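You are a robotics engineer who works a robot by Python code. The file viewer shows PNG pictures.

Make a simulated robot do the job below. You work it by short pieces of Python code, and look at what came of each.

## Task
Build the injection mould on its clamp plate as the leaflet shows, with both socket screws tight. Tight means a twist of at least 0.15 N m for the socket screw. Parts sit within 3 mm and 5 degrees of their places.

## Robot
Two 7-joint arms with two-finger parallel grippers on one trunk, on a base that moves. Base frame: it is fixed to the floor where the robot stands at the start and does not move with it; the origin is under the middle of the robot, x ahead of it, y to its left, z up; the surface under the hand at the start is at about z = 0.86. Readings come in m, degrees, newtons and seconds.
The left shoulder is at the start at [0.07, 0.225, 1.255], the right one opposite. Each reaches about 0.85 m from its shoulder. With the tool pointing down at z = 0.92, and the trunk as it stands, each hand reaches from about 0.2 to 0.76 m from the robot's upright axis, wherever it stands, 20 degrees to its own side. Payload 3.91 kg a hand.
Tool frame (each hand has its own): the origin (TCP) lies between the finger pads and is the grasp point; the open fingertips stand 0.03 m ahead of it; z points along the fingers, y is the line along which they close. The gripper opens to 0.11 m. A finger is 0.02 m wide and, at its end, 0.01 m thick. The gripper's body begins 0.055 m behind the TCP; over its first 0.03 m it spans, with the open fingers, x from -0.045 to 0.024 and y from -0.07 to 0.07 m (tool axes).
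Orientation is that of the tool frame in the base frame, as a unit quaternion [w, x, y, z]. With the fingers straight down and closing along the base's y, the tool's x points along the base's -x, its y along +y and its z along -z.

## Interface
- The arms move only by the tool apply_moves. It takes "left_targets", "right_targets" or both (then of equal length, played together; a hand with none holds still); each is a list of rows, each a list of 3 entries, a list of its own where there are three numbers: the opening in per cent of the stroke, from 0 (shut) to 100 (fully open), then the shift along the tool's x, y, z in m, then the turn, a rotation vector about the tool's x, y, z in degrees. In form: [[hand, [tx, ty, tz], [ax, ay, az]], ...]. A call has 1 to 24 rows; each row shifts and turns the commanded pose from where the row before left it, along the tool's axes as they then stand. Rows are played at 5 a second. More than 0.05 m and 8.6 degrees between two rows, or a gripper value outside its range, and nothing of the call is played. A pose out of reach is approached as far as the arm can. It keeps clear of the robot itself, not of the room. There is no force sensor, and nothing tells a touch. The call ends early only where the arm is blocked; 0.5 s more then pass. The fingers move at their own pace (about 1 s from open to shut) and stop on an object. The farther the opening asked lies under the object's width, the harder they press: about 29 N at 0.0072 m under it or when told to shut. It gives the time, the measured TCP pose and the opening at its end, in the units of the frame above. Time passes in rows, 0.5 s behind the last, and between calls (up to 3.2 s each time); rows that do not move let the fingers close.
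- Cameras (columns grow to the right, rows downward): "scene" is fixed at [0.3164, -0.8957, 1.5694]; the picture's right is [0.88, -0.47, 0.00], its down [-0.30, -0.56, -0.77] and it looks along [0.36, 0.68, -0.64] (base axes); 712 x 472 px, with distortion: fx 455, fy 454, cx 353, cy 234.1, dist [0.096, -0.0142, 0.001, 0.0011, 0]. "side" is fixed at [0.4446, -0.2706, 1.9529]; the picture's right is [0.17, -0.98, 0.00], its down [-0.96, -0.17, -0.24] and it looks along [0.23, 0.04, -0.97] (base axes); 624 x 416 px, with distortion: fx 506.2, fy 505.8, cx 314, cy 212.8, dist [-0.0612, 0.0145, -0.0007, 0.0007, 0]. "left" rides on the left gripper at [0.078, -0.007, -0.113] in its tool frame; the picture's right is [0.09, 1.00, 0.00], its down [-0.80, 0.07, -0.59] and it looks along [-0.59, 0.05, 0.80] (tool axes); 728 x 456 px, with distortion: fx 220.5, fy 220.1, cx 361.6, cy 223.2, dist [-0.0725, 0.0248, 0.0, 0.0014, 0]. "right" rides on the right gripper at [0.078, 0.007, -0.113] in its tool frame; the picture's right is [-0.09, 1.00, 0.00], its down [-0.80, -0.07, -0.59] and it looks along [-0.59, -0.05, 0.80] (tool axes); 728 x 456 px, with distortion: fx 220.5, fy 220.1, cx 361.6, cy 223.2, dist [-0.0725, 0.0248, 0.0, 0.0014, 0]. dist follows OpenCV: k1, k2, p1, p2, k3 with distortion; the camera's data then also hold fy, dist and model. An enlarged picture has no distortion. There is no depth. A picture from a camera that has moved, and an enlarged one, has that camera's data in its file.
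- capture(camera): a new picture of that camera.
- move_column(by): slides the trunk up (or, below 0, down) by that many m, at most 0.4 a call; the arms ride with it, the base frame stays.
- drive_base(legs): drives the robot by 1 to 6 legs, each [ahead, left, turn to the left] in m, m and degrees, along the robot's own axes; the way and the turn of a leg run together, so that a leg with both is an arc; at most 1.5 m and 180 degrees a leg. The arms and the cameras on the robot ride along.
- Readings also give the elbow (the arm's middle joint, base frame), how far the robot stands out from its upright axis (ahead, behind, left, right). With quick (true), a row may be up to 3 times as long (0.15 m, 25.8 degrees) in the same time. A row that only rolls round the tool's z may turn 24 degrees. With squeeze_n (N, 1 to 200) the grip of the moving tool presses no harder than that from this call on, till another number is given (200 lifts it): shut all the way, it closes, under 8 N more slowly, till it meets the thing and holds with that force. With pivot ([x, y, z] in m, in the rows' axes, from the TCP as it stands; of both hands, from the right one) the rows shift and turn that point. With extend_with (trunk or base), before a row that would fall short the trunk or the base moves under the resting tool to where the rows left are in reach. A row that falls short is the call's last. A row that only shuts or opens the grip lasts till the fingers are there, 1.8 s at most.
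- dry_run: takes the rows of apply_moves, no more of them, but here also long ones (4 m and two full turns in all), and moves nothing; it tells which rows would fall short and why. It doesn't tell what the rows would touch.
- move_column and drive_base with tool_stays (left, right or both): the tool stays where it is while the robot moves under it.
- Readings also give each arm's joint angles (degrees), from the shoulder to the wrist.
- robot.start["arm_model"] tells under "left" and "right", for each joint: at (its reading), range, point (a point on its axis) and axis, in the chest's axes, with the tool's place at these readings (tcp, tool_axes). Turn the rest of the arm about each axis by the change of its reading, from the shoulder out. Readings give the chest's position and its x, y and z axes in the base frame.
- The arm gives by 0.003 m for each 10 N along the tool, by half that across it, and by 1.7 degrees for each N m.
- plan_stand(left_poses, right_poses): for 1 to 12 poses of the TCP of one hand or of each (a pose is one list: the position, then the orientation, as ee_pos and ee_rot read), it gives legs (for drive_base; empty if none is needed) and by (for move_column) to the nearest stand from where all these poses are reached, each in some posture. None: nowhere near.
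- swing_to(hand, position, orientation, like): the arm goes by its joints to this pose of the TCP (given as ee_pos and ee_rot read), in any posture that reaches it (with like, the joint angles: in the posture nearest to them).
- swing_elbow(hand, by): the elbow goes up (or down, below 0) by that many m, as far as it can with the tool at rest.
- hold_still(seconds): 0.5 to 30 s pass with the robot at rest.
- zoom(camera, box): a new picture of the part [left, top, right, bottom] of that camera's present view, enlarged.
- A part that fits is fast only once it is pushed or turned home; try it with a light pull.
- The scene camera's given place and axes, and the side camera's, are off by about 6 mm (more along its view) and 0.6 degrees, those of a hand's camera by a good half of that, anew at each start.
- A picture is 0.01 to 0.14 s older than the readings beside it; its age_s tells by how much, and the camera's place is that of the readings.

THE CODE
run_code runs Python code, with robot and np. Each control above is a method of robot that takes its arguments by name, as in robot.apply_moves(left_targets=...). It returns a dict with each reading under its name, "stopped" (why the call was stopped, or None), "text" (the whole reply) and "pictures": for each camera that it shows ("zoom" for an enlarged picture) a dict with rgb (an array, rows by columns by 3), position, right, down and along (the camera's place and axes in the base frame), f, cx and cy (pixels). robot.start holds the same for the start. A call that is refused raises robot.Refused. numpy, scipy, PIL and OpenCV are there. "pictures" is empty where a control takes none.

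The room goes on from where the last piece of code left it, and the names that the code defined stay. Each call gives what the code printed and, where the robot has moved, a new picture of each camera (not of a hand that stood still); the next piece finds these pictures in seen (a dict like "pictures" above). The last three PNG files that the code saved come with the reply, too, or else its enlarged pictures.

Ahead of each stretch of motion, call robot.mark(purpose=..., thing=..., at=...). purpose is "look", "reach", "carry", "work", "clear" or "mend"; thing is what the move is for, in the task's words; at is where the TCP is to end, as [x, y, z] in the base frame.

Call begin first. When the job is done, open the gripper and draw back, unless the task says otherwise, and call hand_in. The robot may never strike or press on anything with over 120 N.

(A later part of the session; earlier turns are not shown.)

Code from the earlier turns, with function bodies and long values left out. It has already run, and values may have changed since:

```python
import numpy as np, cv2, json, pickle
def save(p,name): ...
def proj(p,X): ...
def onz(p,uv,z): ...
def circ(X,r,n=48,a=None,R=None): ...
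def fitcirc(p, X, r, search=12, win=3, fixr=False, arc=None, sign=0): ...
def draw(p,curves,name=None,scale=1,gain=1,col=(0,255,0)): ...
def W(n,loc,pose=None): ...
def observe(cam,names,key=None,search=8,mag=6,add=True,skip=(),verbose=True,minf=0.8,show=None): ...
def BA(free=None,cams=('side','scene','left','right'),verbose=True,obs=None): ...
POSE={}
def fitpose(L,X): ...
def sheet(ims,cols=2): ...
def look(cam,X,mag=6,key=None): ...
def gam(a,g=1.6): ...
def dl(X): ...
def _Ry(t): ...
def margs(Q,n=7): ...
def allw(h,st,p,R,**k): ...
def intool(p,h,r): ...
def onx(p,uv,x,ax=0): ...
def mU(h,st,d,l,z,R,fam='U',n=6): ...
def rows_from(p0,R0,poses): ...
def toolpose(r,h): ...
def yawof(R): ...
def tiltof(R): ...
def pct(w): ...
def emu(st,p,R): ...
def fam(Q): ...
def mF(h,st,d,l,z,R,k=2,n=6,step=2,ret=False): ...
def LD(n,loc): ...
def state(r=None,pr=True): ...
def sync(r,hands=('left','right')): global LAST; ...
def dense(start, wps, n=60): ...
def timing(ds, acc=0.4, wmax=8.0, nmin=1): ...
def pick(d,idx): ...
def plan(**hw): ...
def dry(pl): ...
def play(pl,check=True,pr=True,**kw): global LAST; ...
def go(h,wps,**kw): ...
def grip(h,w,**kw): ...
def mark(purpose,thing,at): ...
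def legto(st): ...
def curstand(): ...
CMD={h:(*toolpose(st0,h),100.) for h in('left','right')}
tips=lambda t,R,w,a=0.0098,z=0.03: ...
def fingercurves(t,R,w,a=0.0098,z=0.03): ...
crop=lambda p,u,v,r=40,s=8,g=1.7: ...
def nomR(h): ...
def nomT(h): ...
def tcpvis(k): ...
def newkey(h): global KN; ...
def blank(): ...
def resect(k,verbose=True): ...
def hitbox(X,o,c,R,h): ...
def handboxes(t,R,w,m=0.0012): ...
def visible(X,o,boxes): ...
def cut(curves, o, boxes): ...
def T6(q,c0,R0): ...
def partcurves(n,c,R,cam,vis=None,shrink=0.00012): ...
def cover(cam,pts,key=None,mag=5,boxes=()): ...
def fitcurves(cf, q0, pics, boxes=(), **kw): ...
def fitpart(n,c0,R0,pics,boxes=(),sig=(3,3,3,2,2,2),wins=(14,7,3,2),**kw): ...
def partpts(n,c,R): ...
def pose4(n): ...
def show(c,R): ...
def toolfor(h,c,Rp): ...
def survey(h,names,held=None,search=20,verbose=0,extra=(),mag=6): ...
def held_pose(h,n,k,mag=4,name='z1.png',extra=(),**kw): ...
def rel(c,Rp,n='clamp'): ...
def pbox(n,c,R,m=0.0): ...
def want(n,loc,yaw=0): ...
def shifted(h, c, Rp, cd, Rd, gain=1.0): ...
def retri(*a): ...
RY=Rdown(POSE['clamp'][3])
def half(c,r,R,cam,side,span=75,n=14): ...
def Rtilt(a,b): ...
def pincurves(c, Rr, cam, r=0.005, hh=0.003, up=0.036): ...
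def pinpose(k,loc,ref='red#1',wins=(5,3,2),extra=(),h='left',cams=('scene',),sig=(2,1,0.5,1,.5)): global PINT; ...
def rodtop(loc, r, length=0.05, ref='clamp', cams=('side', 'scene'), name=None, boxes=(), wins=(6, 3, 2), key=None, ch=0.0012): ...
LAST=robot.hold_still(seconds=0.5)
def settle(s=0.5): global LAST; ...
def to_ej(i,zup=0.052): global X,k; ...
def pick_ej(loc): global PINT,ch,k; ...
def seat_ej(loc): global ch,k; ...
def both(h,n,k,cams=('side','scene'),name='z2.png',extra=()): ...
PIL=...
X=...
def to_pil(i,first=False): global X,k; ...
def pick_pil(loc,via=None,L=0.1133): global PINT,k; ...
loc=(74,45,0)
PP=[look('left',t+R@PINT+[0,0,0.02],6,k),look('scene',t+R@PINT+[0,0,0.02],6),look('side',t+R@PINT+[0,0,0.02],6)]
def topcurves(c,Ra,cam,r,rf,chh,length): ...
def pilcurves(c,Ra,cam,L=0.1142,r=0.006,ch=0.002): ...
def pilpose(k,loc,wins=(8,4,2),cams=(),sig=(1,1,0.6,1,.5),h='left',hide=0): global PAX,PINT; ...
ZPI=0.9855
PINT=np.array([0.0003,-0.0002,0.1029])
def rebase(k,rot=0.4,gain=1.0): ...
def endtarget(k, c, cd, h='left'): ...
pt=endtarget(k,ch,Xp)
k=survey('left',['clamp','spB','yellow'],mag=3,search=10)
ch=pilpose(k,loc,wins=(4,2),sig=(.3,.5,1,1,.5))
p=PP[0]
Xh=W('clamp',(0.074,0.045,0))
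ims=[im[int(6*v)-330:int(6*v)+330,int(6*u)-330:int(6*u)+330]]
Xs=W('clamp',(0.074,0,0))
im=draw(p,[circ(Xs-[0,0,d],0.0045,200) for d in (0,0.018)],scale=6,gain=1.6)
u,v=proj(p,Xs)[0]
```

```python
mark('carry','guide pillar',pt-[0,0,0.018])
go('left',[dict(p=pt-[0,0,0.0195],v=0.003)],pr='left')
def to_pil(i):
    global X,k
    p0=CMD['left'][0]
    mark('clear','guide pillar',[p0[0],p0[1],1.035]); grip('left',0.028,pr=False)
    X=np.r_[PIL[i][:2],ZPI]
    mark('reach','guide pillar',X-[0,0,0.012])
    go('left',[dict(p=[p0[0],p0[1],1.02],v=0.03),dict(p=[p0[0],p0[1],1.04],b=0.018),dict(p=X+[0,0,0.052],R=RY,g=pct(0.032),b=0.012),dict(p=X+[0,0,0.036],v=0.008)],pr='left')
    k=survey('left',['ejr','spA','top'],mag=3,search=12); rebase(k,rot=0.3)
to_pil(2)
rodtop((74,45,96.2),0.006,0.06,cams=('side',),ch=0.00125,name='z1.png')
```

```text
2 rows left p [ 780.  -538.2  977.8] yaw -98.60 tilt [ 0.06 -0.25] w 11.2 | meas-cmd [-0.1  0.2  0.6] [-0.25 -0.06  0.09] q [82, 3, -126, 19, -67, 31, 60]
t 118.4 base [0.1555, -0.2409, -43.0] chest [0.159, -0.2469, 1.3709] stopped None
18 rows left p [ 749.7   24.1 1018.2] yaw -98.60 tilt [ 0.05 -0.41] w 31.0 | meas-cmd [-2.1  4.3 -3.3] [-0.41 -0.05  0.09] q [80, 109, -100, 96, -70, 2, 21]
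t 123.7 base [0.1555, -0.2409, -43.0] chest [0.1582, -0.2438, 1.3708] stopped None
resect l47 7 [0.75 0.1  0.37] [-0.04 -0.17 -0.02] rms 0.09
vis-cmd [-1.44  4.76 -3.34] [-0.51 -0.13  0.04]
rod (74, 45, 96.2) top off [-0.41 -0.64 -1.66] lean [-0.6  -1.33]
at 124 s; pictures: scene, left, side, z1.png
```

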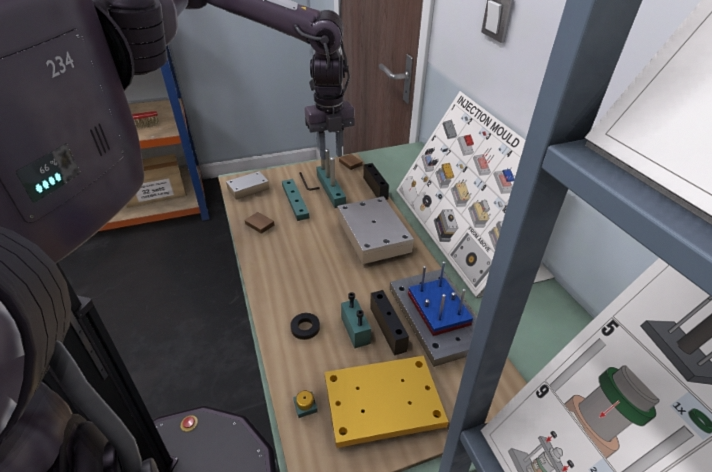

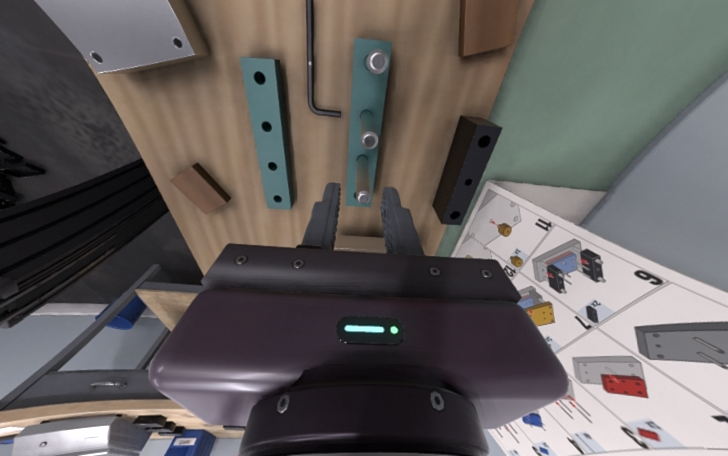

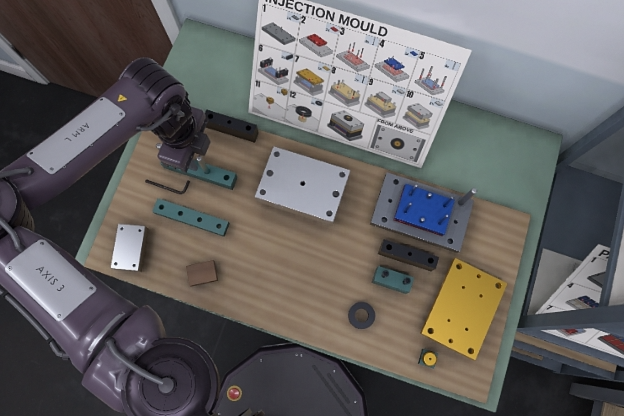

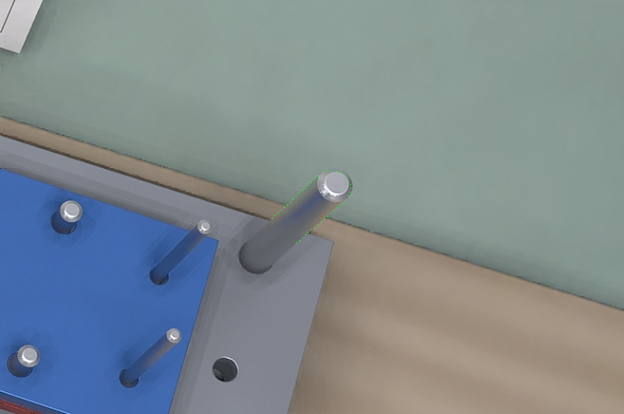

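```python
def pick_pil(loc,via=None,L=0.1142,bias=(0,0,0),cams=()):
    global k,PINT,ch
    go('left',[dict(p=X+[0,0,0.012],R=RY,v=0.016,g=pct(0.028)),dict(p=X-[0,0,0.012],v=0.014,g=pct(0.024))],pr=False)
    grip('left',0.0)
    assert 0.0095<LAST['left_grip_width']<0.0128
    k=survey('left',['ejr','spA','top'],mag=3,search=12); t,R=tcpvis(k); PINT=R.T@(X-[0,0,L]-t); PINT[1]=-0.0002; print('expected in tool',PINT*1e3)
    rebase(k,rot=0.2,gain=0.6)
    p0=CMD['left'][0]; Xp=W('clamp',np.array(loc)/1e3)-RY@np.r_[PINT[:2],0]; Lt=PINT[2]; zc=0.939+Lt
    mark('carry','guide pillar',Xp+[0,0,Lt-0.018]); Xp=Xp-np.array(bias)/1e3
    wps=[dict(p=p0+[0,0,0.032],v=0.018),dict(p=[p0[0],p0[1],zc+0.002],b=0.028)]
    if via is not None: wps.append(dict(p=[*W('clamp',np.array(via)/1e3)[:2],zc],R=RY,b=0.05))
    wps+=[dict(p=[Xp[0],Xp[1],zc],R=RY,b=0.012),dict(p=Xp+[0,0,Lt+0.02],v=0.018),dict(p=Xp+[0,0,Lt+0.007],v=0.008)]
    pl=plan(left=wps)
    play(pl); settle()
    k=survey('left',['clamp','spB','yellow'],mag=3,search=10); ch=pilpose(k,loc,cams=cams)
loc=(74,-45,0); pick_pil(loc,via=(-110,-50,0),bias=(0,-2.5,1),cams=('scene',))
```

```text
1 rows left p [752.   19.7 973.4] yaw -98.60 tilt [-0.34 -0.14] w 11.5 | meas-cmd [ 0.2 -0.1 -0.1] [-0.14  0.34  0.09] q [77, 104, -106, 92, -61, 2, 23]
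t 125.6 base [0.1555, -0.2409, -43.0] chest [0.158, -0.2438, 1.3708] stopped None
resect l48 7 [1.05 0.1  0.61] [-0.04 -0.17  0.02] rms 0.1
expected in tool [  0.6104  -0.2    102.1303]
vis-cmd [ 0.32 -0.37 -0.07] [-0.16  0.05  0.12]
19 rows left p [ 688.5 -525.8 1004.1] yaw -98.60 tilt [ 0.15 -0.17] w 11.2 | meas-cmd [-2.6 -3.2  2.9] [-0.17 -0.15  0.09] q [92, 21, -115, 66, -68, 11, 82]
t 129.9 base [0.1555, -0.2409, -43.0] chest [0.1586, -0.2464, 1.3701] stopped None
resect l49 14 [ 0.19 -0.81  0.82] [-0.06 -0.03  0.05] rms 0.2
fit [-0.18 -0.09 -0.02  0.1   0.05] sd [0.02 0.02 0.04 0.02 0.02] inl [(68, 88), (58, 63)]
end in tool [  0.79  -0.29 102.15] lean [-0.19 -0.15] off hole [ 0.37 -1.99  8.04]
at 130 s; pictures: scene, left, side, z1.png
```

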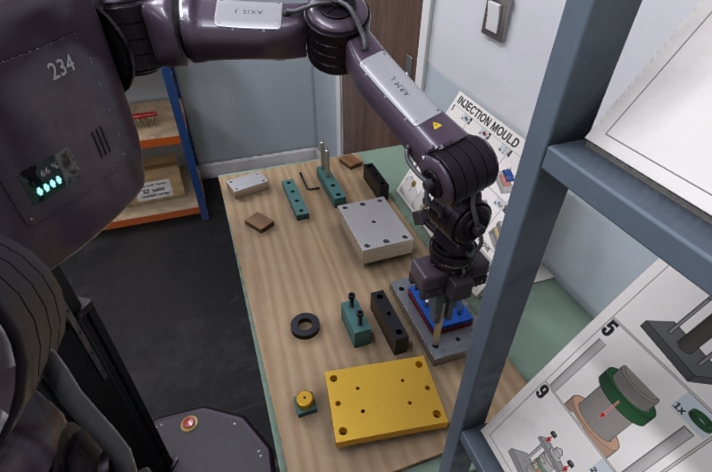

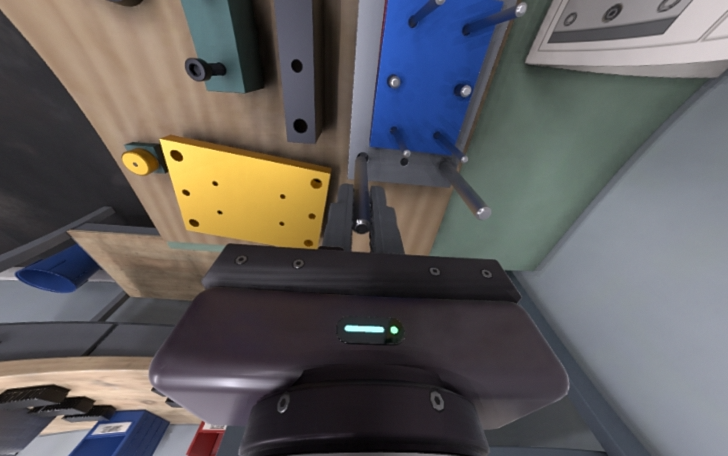

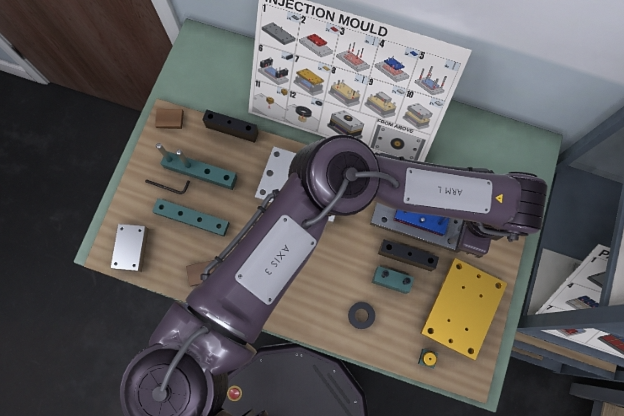

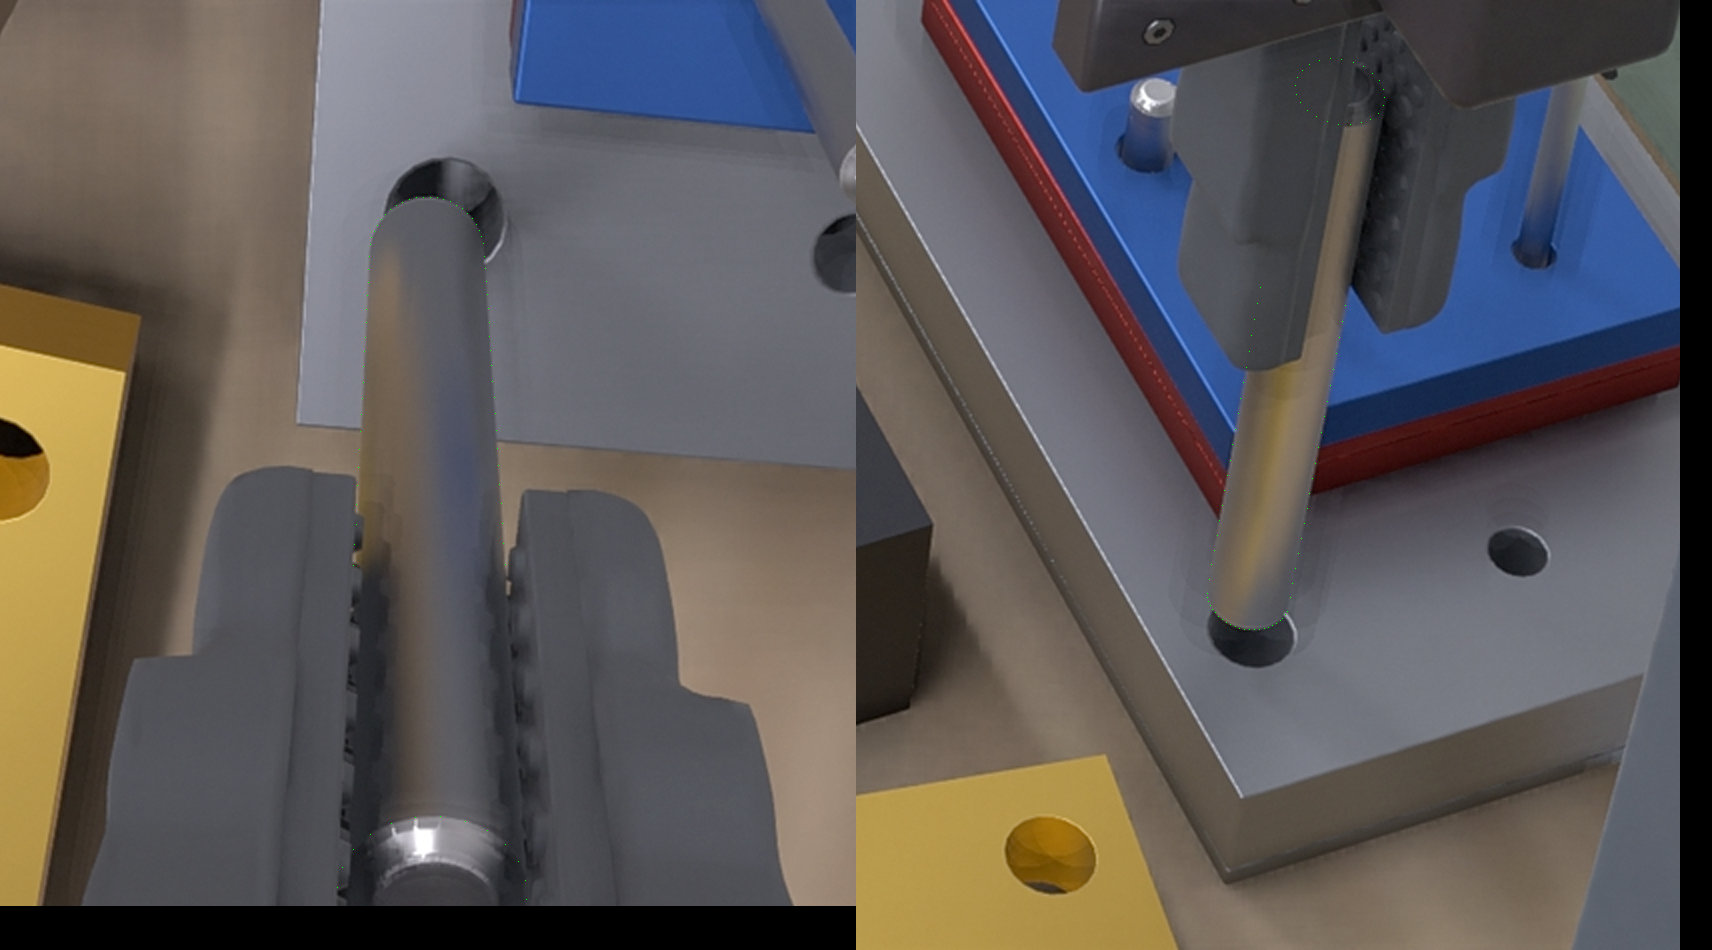

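```python
def seat_pil(loc):
    global k,ch
    Xp=W('clamp',np.array(loc)/1e3); pt=endtarget(k,ch,Xp); Lt=PINT[2]; rebase(k,rot=0)
    go('left',[dict(p=pt+[0,0,0.002],v=0.003,b=0.001),dict(p=pt-[0,0,0.003],v=0.002),dict(p=pt-[0,0,0.008],v=0.003)],pr=False)
    k=survey('left',['clamp','spB','yellow'],mag=3,search=10); e=tcpvis(k)[0]-CMD['left'][0]; print(e*1e3,'depth',(tcpvis(k)[0][2]-Lt-POSE['clamp'][2])*1e3)
    assert e[2]<0.002
    go('left',[dict(p=pt-[0,0,0.016],v=0.005),dict(p=pt-[0,0,0.0198],v=0.0025)],pr=False)
    k=survey('left',['clamp','spB','yellow'],mag=3,search=10); e=tcpvis(k)[0]-CMD['left'][0]; dep=(tcpvis(k)[0][2]-Lt-POSE['clamp'][2])*1e3; print(e*1e3,'depth',dep)
    ch=pilpose(k,loc,wins=(4,2),sig=(.3,.5,.5,1,.5)); return dep
seat_pil(loc)
```

```text
vis-cmd [-2.22 -2.19  2.06] [-0.32 -0.15  0.16]
resect l50 14 [ 0.46 -0.22 -0.21] [-0.09 -0.11  0.01] rms 0.23
[-0.5454  0.0175 -0.6391] depth -8.636009272932622
resect l51 12 [-0.17 -0.69  0.43] [-0.07  0.    0.05] rms 0.1
[ 0.1043 -0.2728  2.0633] depth -17.73357755178262
fit [0.11 0.03 0.01 0.03 0.03] sd [0.25 0.04 0.39 0.2  0.03] inl [(37, 56)]
end in tool [  0.68  -0.26 102.14] lean [-0.12 -0.2 ] off hole [  0.1    0.24 -17.72]
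at 133 s; pictures: scene, left, side, z1.png
```

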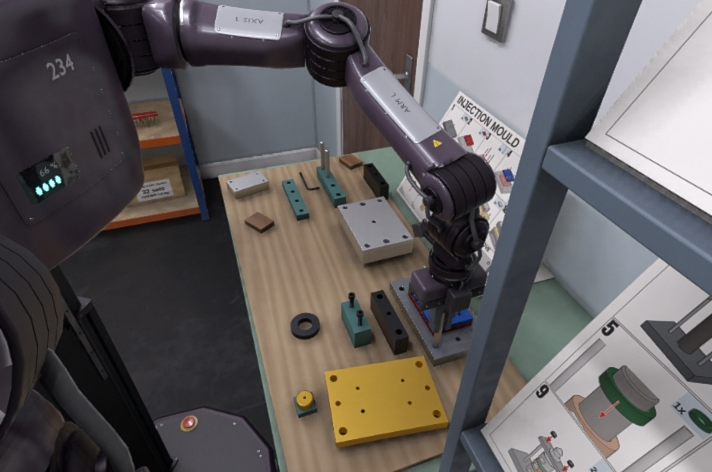

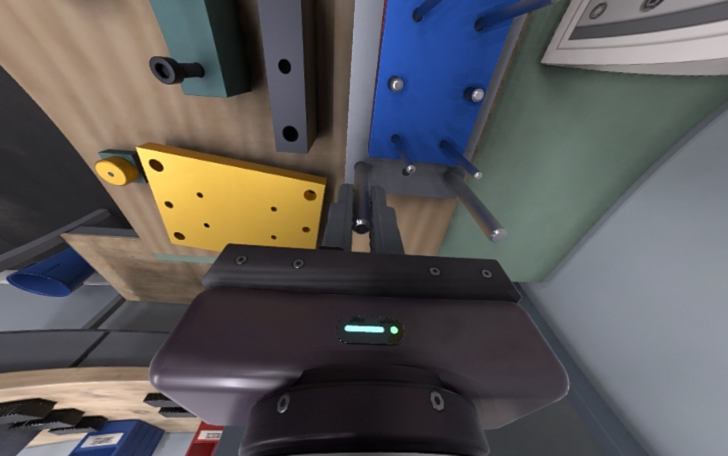

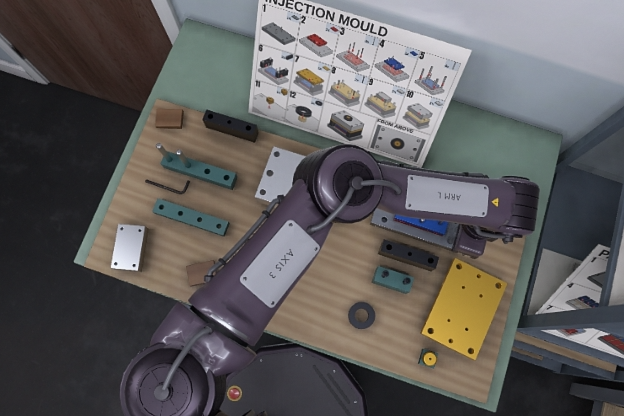

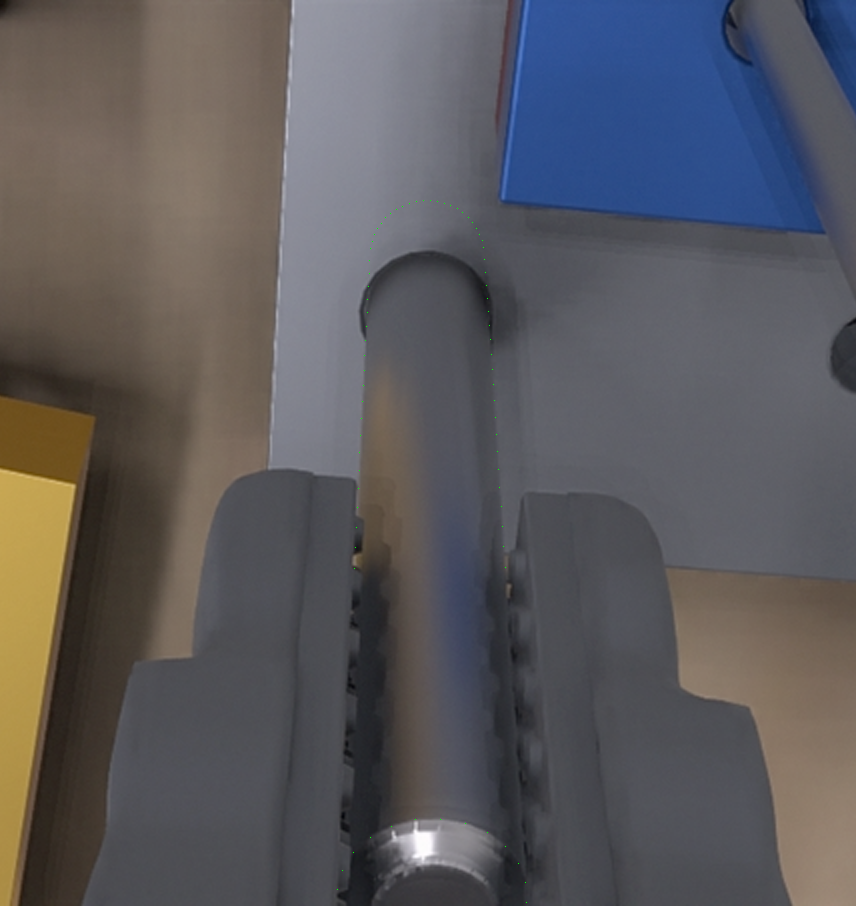

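```python
to_pil(1)
loc=(-74,45,0); pick_pil(loc,bias=(-1,-2,1),cams=('scene',))
```

```text
19 rows left p [ 758.8   67.1 1019.4] yaw -98.60 tilt [ 0.07 -0.09] w 31.0 | meas-cmd [ 0.4  2.8 -2.1] [-0.09 -0.07  0.09] q [74, 110, -97, 90, -68, 6, 15]
t 139.7 base [0.1555, -0.2409, -43.0] chest [0.1587, -0.243, 1.368] stopped None
resect l52 7 [ 0.28 -0.14  1.  ] [-0.11 -0.14  0.05] rms 0.09
vis-cmd [ 1.12  2.95 -2.35] [-0.2  -0.16 -0.08]
1 rows left p [757.7  65.2 974.3] yaw -98.60 tilt [-0.02 -0.32] w 11.4 | meas-cmd [-0.7  0.9  0.8] [-0.32  0.02  0.09] q [71, 106, -104, 87, -58, 7, 17]
t 141.9 base [0.1555, -0.2409, -43.0] chest [0.1586, -0.243, 1.368] stopped None
resect l53 5 [ 0.38 -0.82 -0.18] [-0.11 -0.11  0.01] rms 0.08
expected in tool [  0.3097  -0.2    102.6816]
vis-cmd [-0.37  0.44  0.48] [-0.42 -0.18 -0.03]
17 rows left p [ 803.1 -389.9 1001.7] yaw -98.76 tilt [-0.01 -0.16] w 11.3 | meas-cmd [-0.4  0.2 -0. ] [-0.16  0.01 -0.07] q [91, 41, -114, 65, -68, 10, 61]
t 146.4 base [0.1555, -0.2409, -43.0] chest [0.1603, -0.2452, 1.3706] stopped None
resect l54 4 [0.93 0.06 0.48] [-0.08 -0.01  0.03] rms 0.18
fit [-0.23 -0.04  0.3   0.2   0.04] sd [0.03 0.02 0.06 0.03 0.02] inl [(71, 88), (53, 70)]
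end in tool [  0.54  -0.24 102.38] lean [-0.04  0.02] off hole [-1.18  1.4   5.48]
at 147 s; pictures: scene, left, side, z1.png
```

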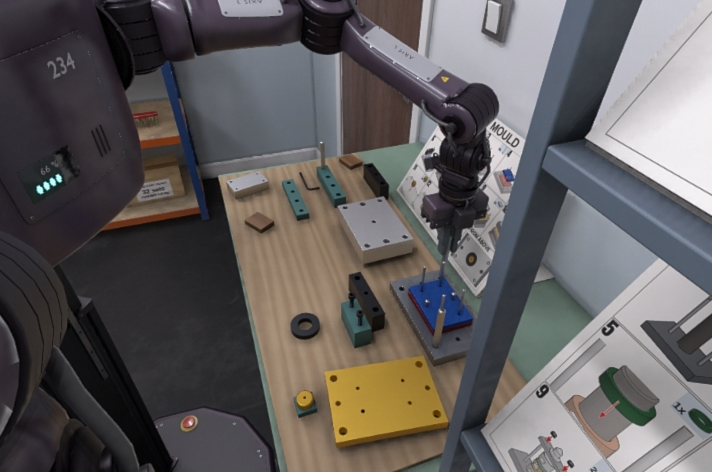

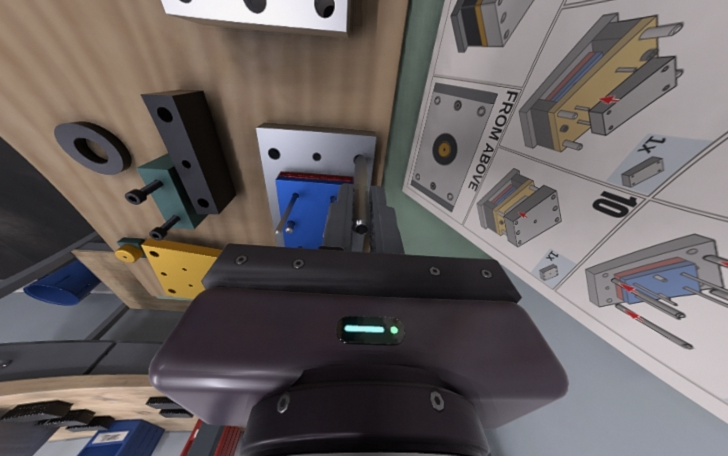

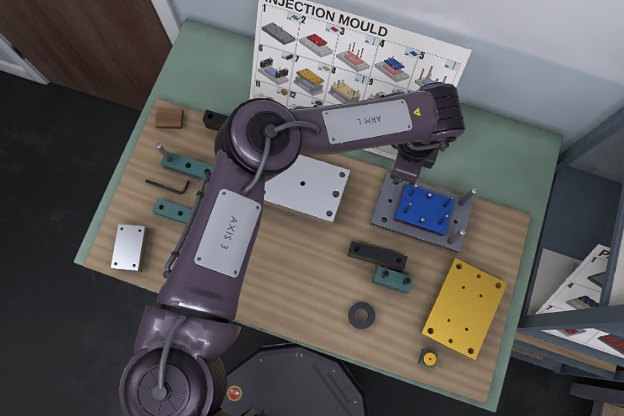

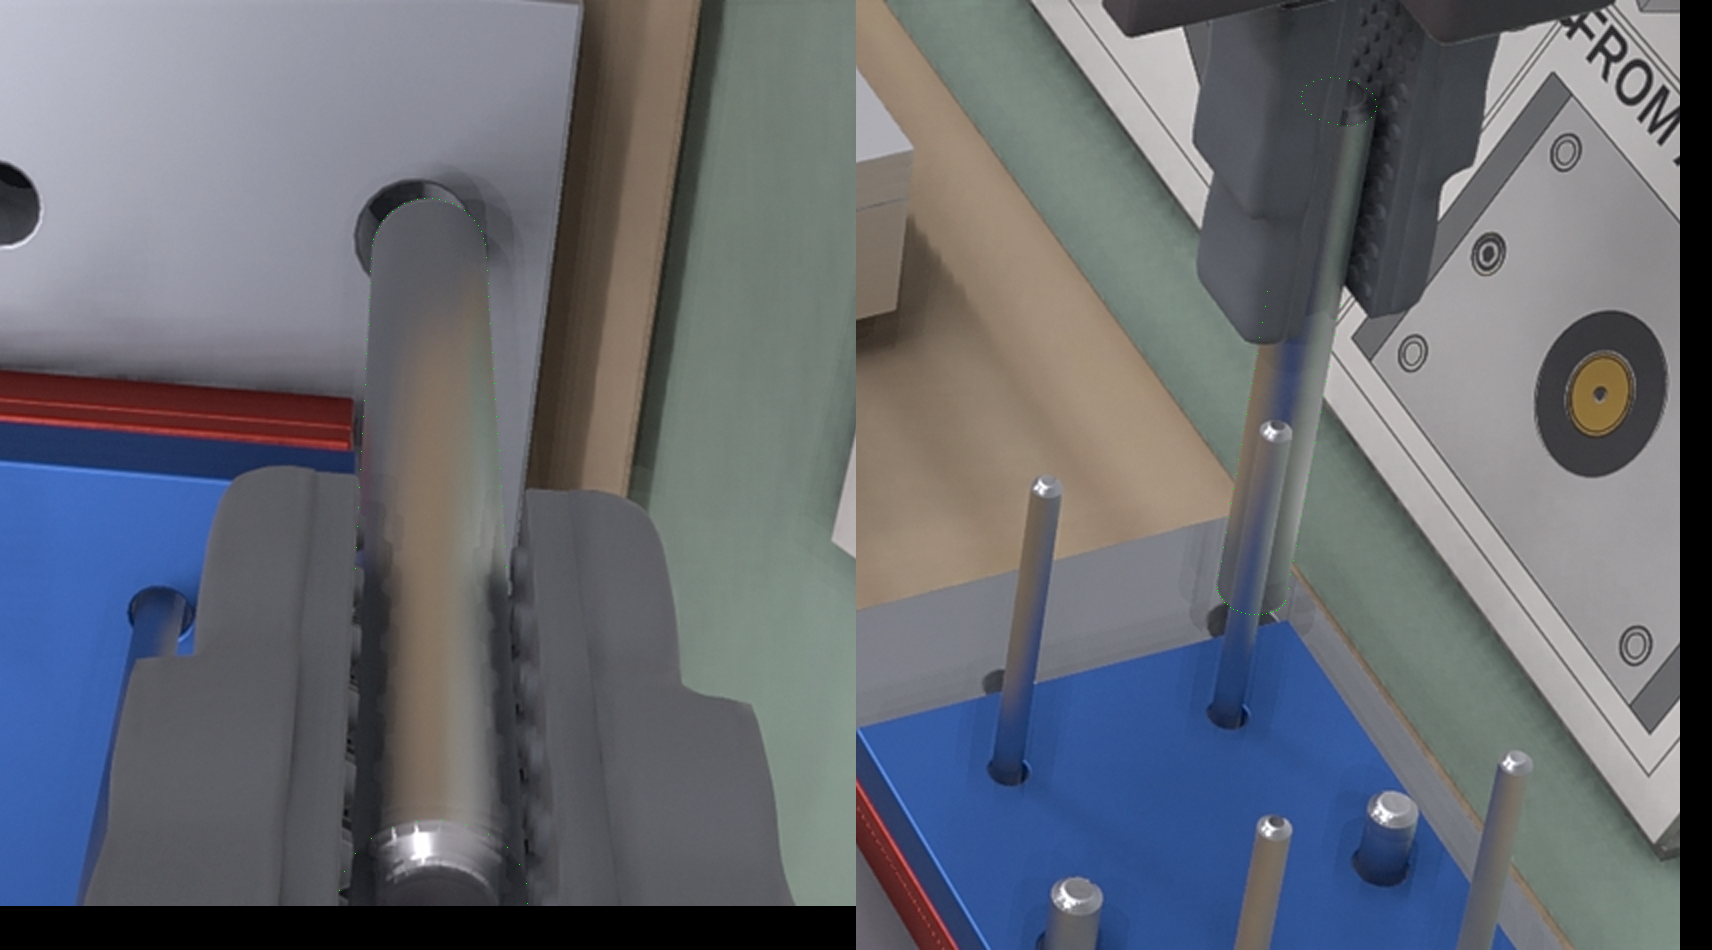

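```python
b=look('side',W('spB',(-0.05,-0.01,0)),4); s=look('scene',W('spB',(-0.05,-0.01,0)),4); save(sheet([gam(b['rgb'],1.4),gam(s['rgb'],1.4)]),'z1.png')
o=observe('side',['clamp','yellow','top','spA','core','ejr'],search=4,verbose=1,add=False)
```

```text
side clamp 0 off [0.08 0.02] d 12.95 0.13 0.95 
side clamp 1 off [ 0.15 -0.04] d 13.17 0.12 0.94 
side clamp 2 off [0.   0.05] d 12.57 0.13 1.00 
side clamp 3 off [ 0.15 -0.11] d 13.26 0.10 0.97 
side clamp 4 off [-0.12  0.03] d 9.02 0.09 1.00 
side clamp 5 off [0.07 0.07] d 8.97 0.09 1.00 
side yellow 0 off [-0.07  0.09] d 12.91 0.18 1.00 
side yellow 1 off [-0.04  0.01] d 12.97 0.06 1.00 
side yellow 2 off [0.07 0.04] d 12.87 0.13 1.00 
side yellow 3 off [0.01 0.01] d 12.98 0.06 1.00 
side yellow 4 off [-0.02  0.05] d 8.92 0.14 1.00 
side yellow 5 off [-0.04 -0.01] d 9.02 0.06 1.00 
side yellow 6 off [-0.1   0.07] d 6.58 0.10 1.00 
side yellow 7 off [0.03 0.03] d 6.54 0.05 1.00 
side yellow 8 off [-0.05  0.05] d 6.59 0.11 1.00 
side yellow 9 off [0.05 0.03] d 6.54 0.08 1.00 
side top 1 off [0.05 0.04] d 13.14 0.06 1.00 
side top 3 off [0.07 0.05] d 13.18 0.16 1.00 
side top 5 off [0.12 0.05] d 14.89 0.17 1.00 
side top 6 off [ 0.07 -0.1 ] d 10.63 0.06 1.00 
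side spA 0 off [0.04 0.08] d 12.55 0.05 1.00 
side core 0 off [ 0.06 -0.04] d 6.91 0.07 1.00 
side core 1 off [ 0.07 -0.02] d 7.04 0.06 1.00 
side core 2 off [ 0.05 -0.03] d 7.05 0.10 1.00 
side core 3 off [ 0.07 -0.01] d 7.14 0.06 1.00 
side ejr 0 off [ 0.09 -0.06] d 11.14 0.05 1.00 
side ejr 1 off [ 0.07 -0.07] d 11.17 0.06 1.00
at 147 s; pictures: z1.png
```

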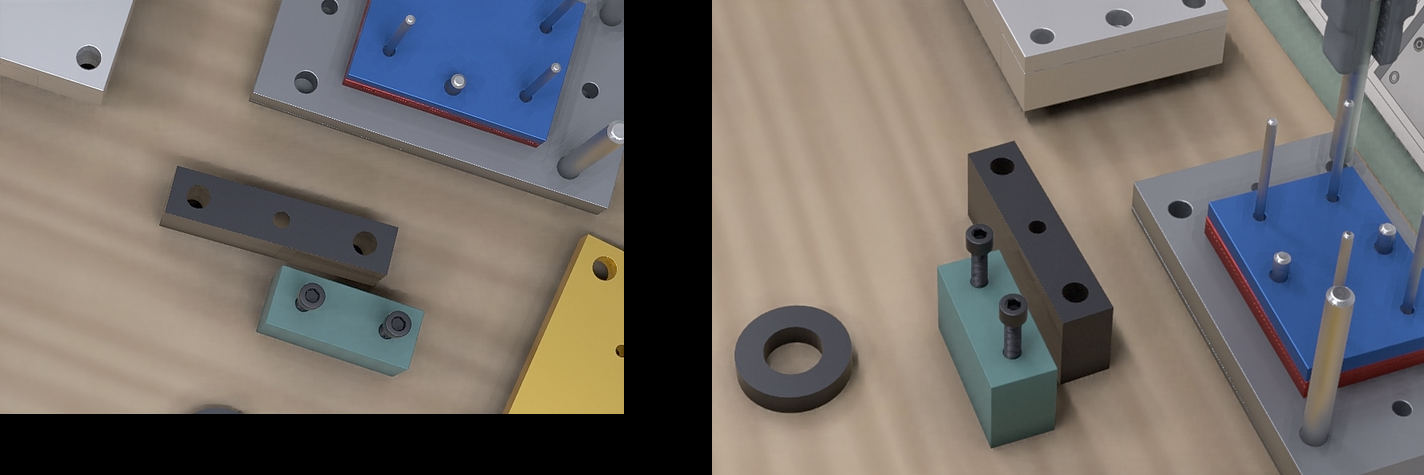

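```python
z=POSE['spB'][2]; Xs=onz(b,[(198,196),(364,243)],z); POSE['spB#1'],e=fitpose(np.array([(-.045,0,0),(.045,0,0)]),Xs); print(POSE['spB#1'],e)
o=observe('side',['spB#1'],search=5,verbose=1,minf=0.6)+observe('scene',['spB#1'],search=5,verbose=1)
BA(cams=(),obs=o); print(dl(POSE['spB#1']))
REF=['clamp','spB#1','yellow','top']
def seat_pil(loc):
    global k,ch
    Xp=W('clamp',np.array(loc)/1e3); pt=endtarget(k,ch,Xp); Lt=PINT[2]; rebase(k,rot=0)
    go('left',[dict(p=pt+[0,0,0.002],v=0.003,b=0.001),dict(p=pt-[0,0,0.003],v=0.002),dict(p=pt-[0,0,0.008],v=0.003)],pr=False)
    k=survey('left',REF,mag=3,search=10); e=tcpvis(k)[0]-CMD['left'][0]; print(e*1e3,'depth',(tcpvis(k)[0][2]-Lt-POSE['clamp'][2])*1e3)
    assert e[2]<0.002
    go('left',[dict(p=pt-[0,0,0.016],v=0.005),dict(p=pt-[0,0,0.0198],v=0.0025)],pr=False)
    k=survey('left',REF,mag=3,search=10); e=tcpvis(k)[0]-CMD['left'][0]; dep=(tcpvis(k)[0][2]-Lt-POSE['clamp'][2])*1e3; print(e*1e3,'depth',dep)
    ch=pilpose(k,loc,wins=(4,2),sig=(.3,.5,.5,1,.5)); return dep
k=survey('left',REF,mag=3,search=10); ch=pilpose(k,loc,cams=('scene',),wins=(4,2))
seat_pil(loc)
```

```text
[  0.6319  -0.3732   0.9163 -96.1275] 8.991229871524453e-05
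side spB#1 0 off [-0.19 -0.16] d 12.59 0.12 0.97 
side spB#1 1 off [ 0.01 -0.19] d 12.67 0.14 1.00 
side spB#1 2 off [-0.1  -0.16] d 8.86 0.15 1.00 
scene spB#1 0 off [-0.17 -0.22] d 12.46 0.08 1.00 
scene spB#1 1 off [ 0.06 -0.35] d 12.48 0.07 1.00 
scene spB#1 2 off [-0.06 -0.25] d 8.65 0.08 1.00 
  spB#1 [ 631.9 -373.4  916.2] -95.98 sd [0.1 0.1 0.1]
rms px 0.13 n 6 worst [('scene', None, 'spB#1', 1, 0.2), ('side', None, 'spB#1', 1, 0.1), ('side', None, 'spB#1', 2, 0.1), ('scene', None, 'spB#1', 0, 0.1)]
[ 0.6799 -0.2765]
resect l55 8 [ 1.01 -0.14  0.9 ] [-0.01 -0.    0.01] rms 0.26
fit [ 0.03 -0.   -0.17  0.23  0.04] sd [0.03 0.02 0.05 0.03 0.02] inl [(71, 88), (59, 69)]
end in tool [  0.52  -0.24 102.55] lean [0.06 0.04] off hole [-1.24  1.41  5.63]
vis-cmd [ 0.64 -0.9  -0.51] [-0.16  0.03 -0.09]
resect l56 7 [ 0.81 -0.31  1.69] [-0.1  -0.07 -0.05] rms 0.21
[-0.5666  0.0907  0.5006] depth -7.498360682764216
resect l57 7 [-0.42 -0.27 -0.15] [0.01 0.05 0.02] rms 0.16
[-0.3529 -0.0219  2.3698] depth -17.429145256527946
fit [ 0.05  0.06 -0.03  0.2   0.01] sd [0.25 0.04 0.41 0.21 0.03] inl [(38, 56)]
end in tool [  0.47  -0.19 102.58] lean [ 0.07 -0.2 ] off hole [  0.07   0.09 -17.46]
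at 149 s; pictures: scene, left, side, z1.png
```

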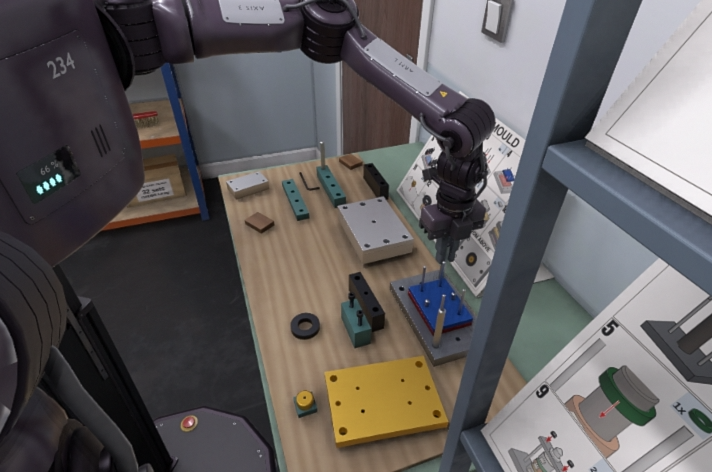

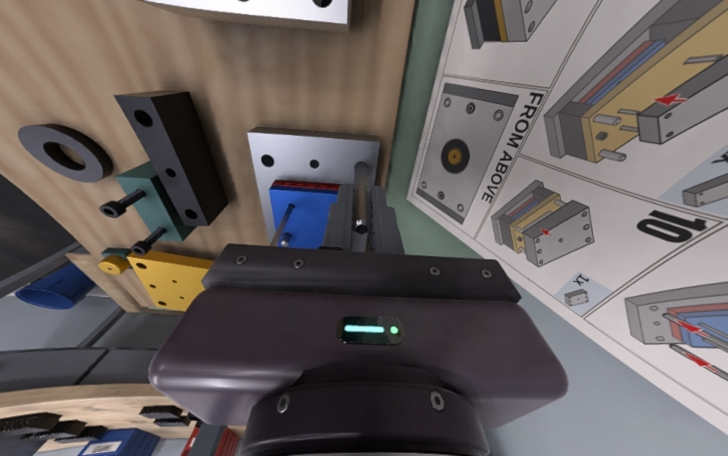

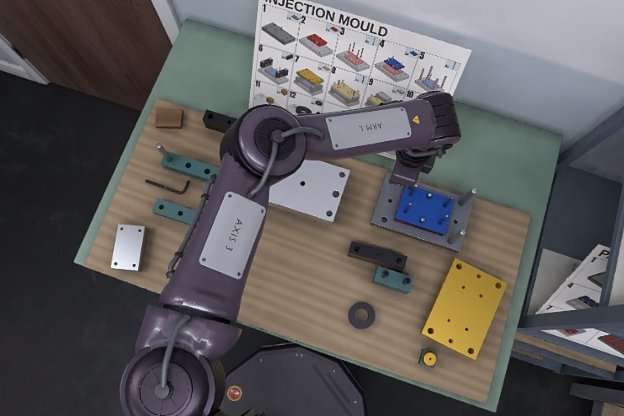

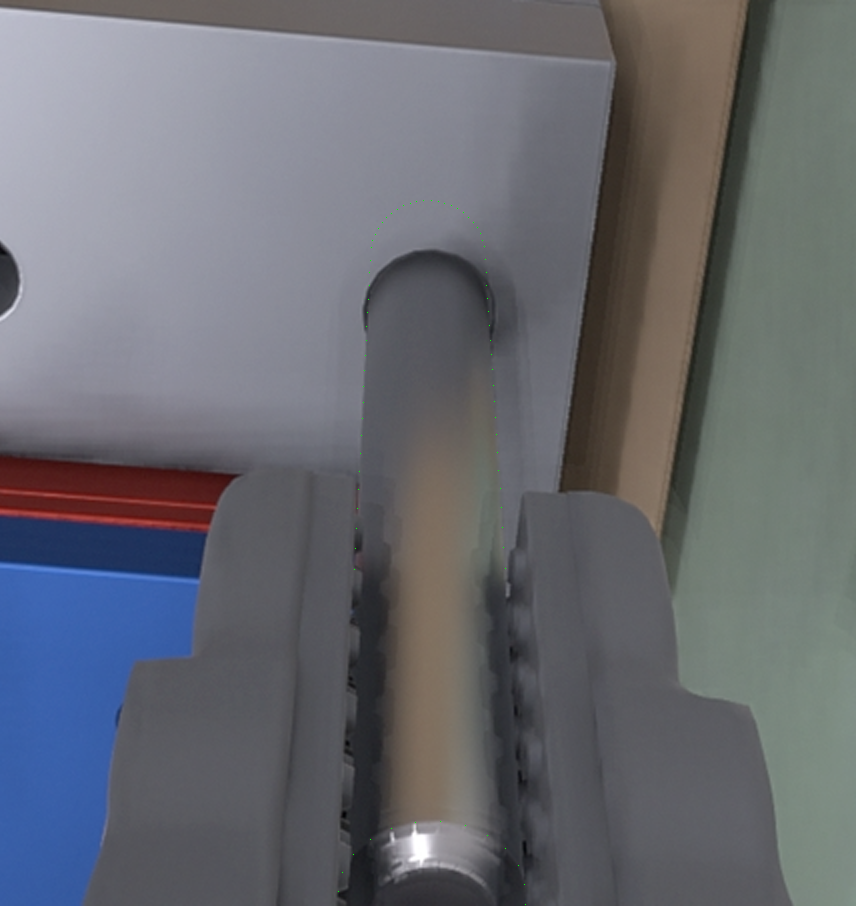

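```python
to_pil(0)
p=look('left',X,5,k); Xf,r_,e_,f_=fitcirc(p,X-[0,0,0.002],0.006,search=15); print('pillar top off',(Xf-X)[:2]*1e3,r_,e_,f_)
assert np.linalg.norm((Xf-X)[:2])<0.002
def pick_pil(loc,via=None,L=0.1142,bias=(0,0,0),cams=()):
    global k,PINT,ch
    go('left',[dict(p=X+[0,0,0.012],R=RY,v=0.016,g=pct(0.028)),dict(p=X-[0,0,0.012],v=0.014,g=pct(0.024))],pr=False)
    grip('left',0.0)
    assert 0.0095<LAST['left_grip_width']<0.0128
    k=survey('left',['ejr','spA','top'],mag=3,search=12); t,R=tcpvis(k); PINT=R.T@(X-[0,0,L]-t); PINT[1]=-0.0002; print('expected in tool',PINT*1e3)
    rebase(k,rot=0.2,gain=0.6)
    p0=CMD['left'][0]; Xp=W('clamp',np.array(loc)/1e3)-RY@np.r_[PINT[:2],0]; Lt=PINT[2]; zc=0.939+Lt
    mark('carry','guide pillar',Xp+[0,0,Lt-0.018]); Xp=Xp-np.array(bias)/1e3
    wps=[dict(p=p0+[0,0,0.032],v=0.018),dict(p=[p0[0],p0[1],zc+0.002],b=0.028)]
    wps+=[dict(p=[Xp[0],Xp[1],zc],R=RY,b=0.012),dict(p=Xp+[0,0,Lt+0.02],v=0.018),dict(p=Xp+[0,0,Lt+0.007],v=0.008)]
    play(plan(left=wps)); settle()
    k=survey('left',REF,mag=3,search=10); ch=pilpose(k,loc,cams=cams)
loc=(-74,-45,0); pick_pil(loc,bias=(-1,-1.5,0),cams=('scene',))
```

```text
17 rows left p [ 764.7  109.7 1021.4] yaw -98.92 tilt [ 0.15 -0.17] w 31.4 | meas-cmd [-0.2  0.8 -0.1] [-0.17 -0.15 -0.24] q [77, 110, -100, 82, -68, 8, 7]
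t 154.8 base [0.1555, -0.2409, -43.0] chest [0.1585, -0.2437, 1.3728] stopped None
resect l58 6 [0.23 1.33 0.76] [ 0.14 -0.05 -0.08] rms 0.11
vis-cmd [0.87 0.29 0.65] [-0.15 -0.07 -0.14]
pillar top off [0.1151 0.1128] 0.005980894929555359 0.10148829876962379 1.0
1 rows left p [764.3 108.2 973.9] yaw -98.76 tilt [-0.15  0.17] w 11.3 | meas-cmd [-0.6 -0.7  0.4] [ 0.17  0.15 -0.07] q [75, 106, -108, 80, -58, 10, 10]
t 156.7 base [0.1555, -0.2409, -43.0] chest [0.1587, -0.2437, 1.3728] stopped None
resect l59 3 [ 0.83 -0.41 -0.49] [-0.05 -0.21  0.07] rms 0.11
expected in tool [ -0.1411  -0.2    102.2977]
vis-cmd [-0.63  0.1   0.1 ] [ 0.08  0.02 -0.08]
18 rows left p [ 712.4 -377.3 1001. ] yaw -98.76 tilt [-0.15  0.17] w 11.3 | meas-cmd [-2.2 -0.7 -1.3] [ 0.17  0.15 -0.07] q [91, 50, -112, 90, -70, 1, 75]
t 161.5 base [0.1555, -0.2409, -43.0] chest [0.1585, -0.2447, 1.3697] stopped None
resect l60 9 [0.29 0.33 0.18] [ 0.03 -0.05  0.06] rms 0.31
fit [-1.02  0.05 -0.98  0.93 -0.12] sd [0.03 0.02 0.05 0.03 0.02] inl [(59, 88), (58, 69)]
end in tool [  0.88  -0.15 103.28] lean [0.94 0.06] off hole [-2.64 -0.63  5.11]
at 162 s; pictures: scene, left, side, z1.png
```

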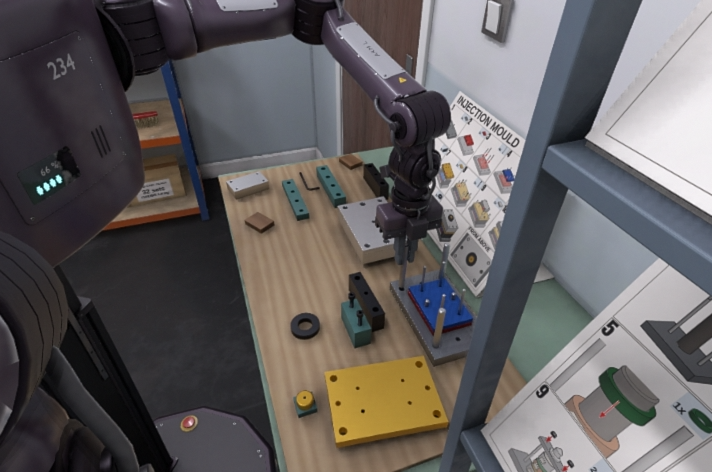

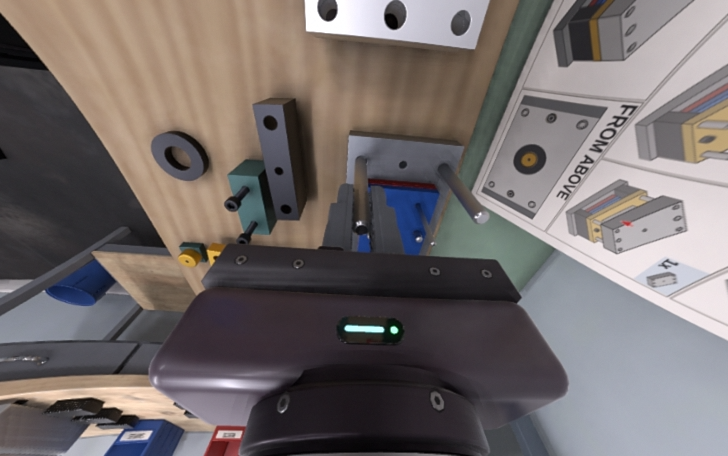

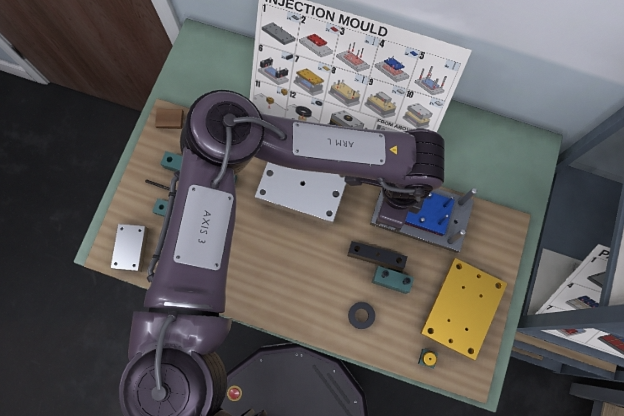

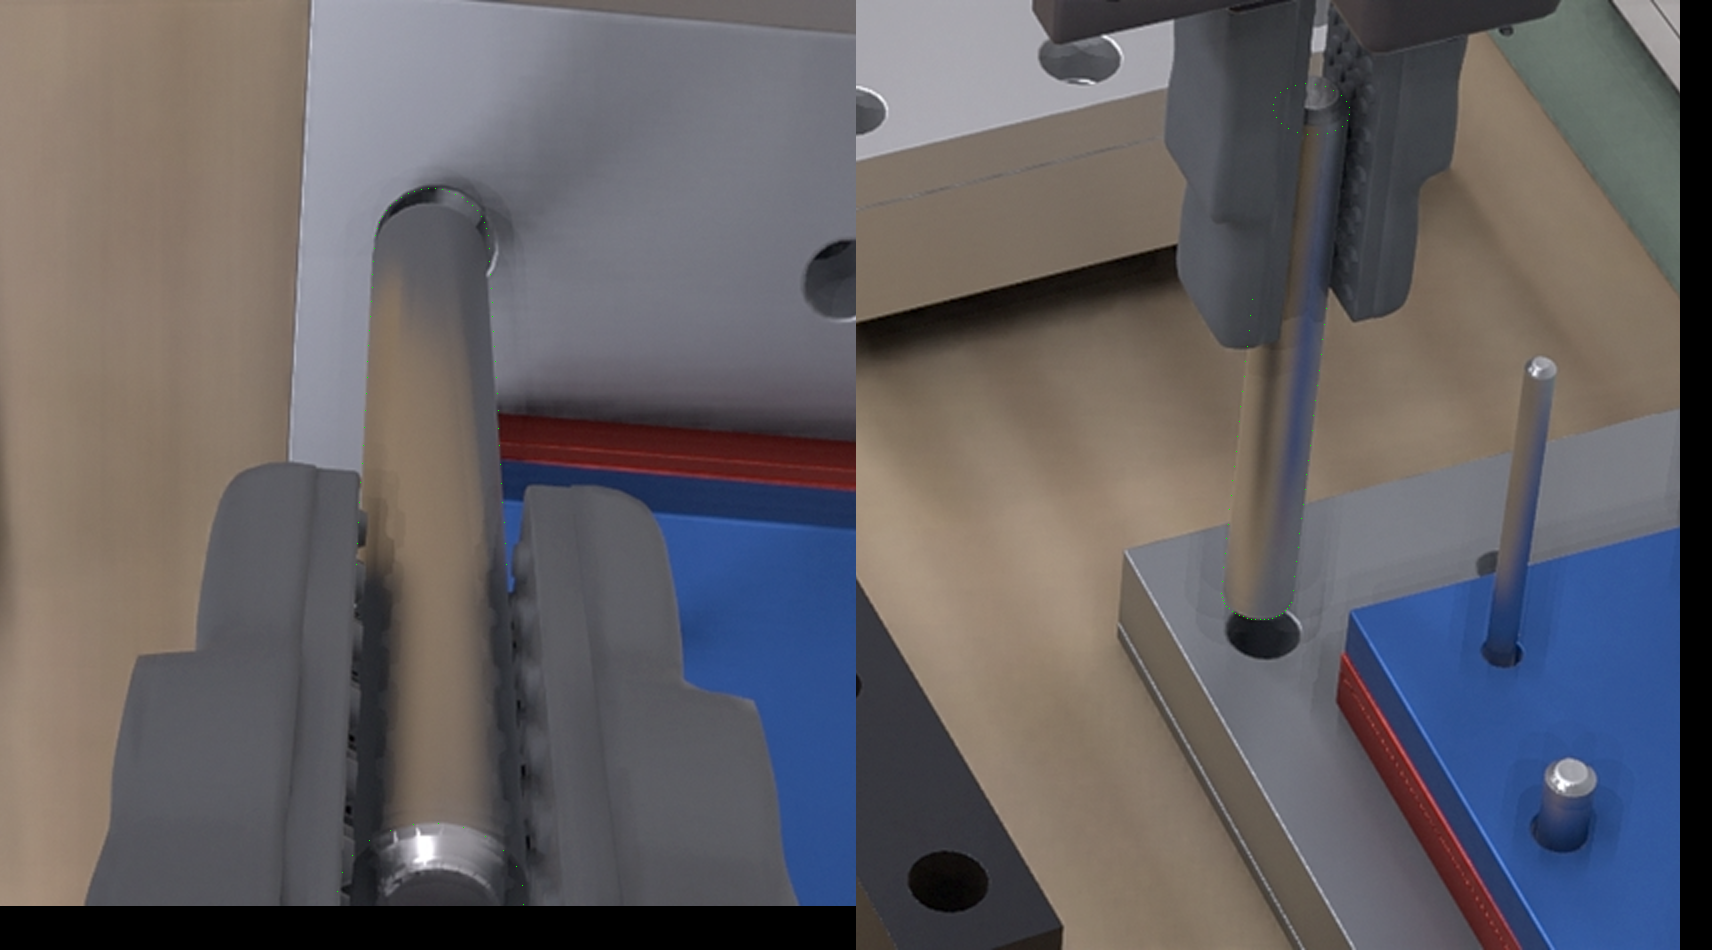

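```python
PINT=np.array([-0.0001,-0.0002,0.1023]); ch=pilpose(k,loc,cams=('scene',),wins=(3,2))
assert abs(PINT[2]-0.1023)<0.0006 and abs(PINT[0])<0.0008
seat_pil(loc)
```

```text
fit [ 0.18 -0.16  0.16 -0.06  0.09] sd [0.03 0.02 0.04 0.02 0.02] inl [(67, 88), (64, 69)]
end in tool [ -0.28  -0.36 102.14] lean [-0.05  0.27] off hole [-1.48 -0.84  6.25]
vis-cmd [-1.12  0.13 -0.91] [ 0.04  0.17 -0.13]
resect l61 8 [-0.55  0.33 -0.65] [ 0.   -0.02  0.07] rms 0.22
[ 0.104  -0.6027  0.1751] depth -7.826468681369825
resect l62 8 [ 0.14 -0.76 -0.17] [-0.   -0.05  0.07] rms 0.27
[ 0.2482 -0.4368  2.0326] depth -17.76891539682335
fit [ 0.12  0.03  0.18 -0.18  0.09] sd [0.24 0.04 0.39 0.2  0.03] inl [(37, 56)]
end in tool [ -0.4   -0.33 101.96] lean [-0.05  0.38] off hole [  0.31   0.15 -17.59]
at 165 s; pictures: scene, left, side, z1.png
```

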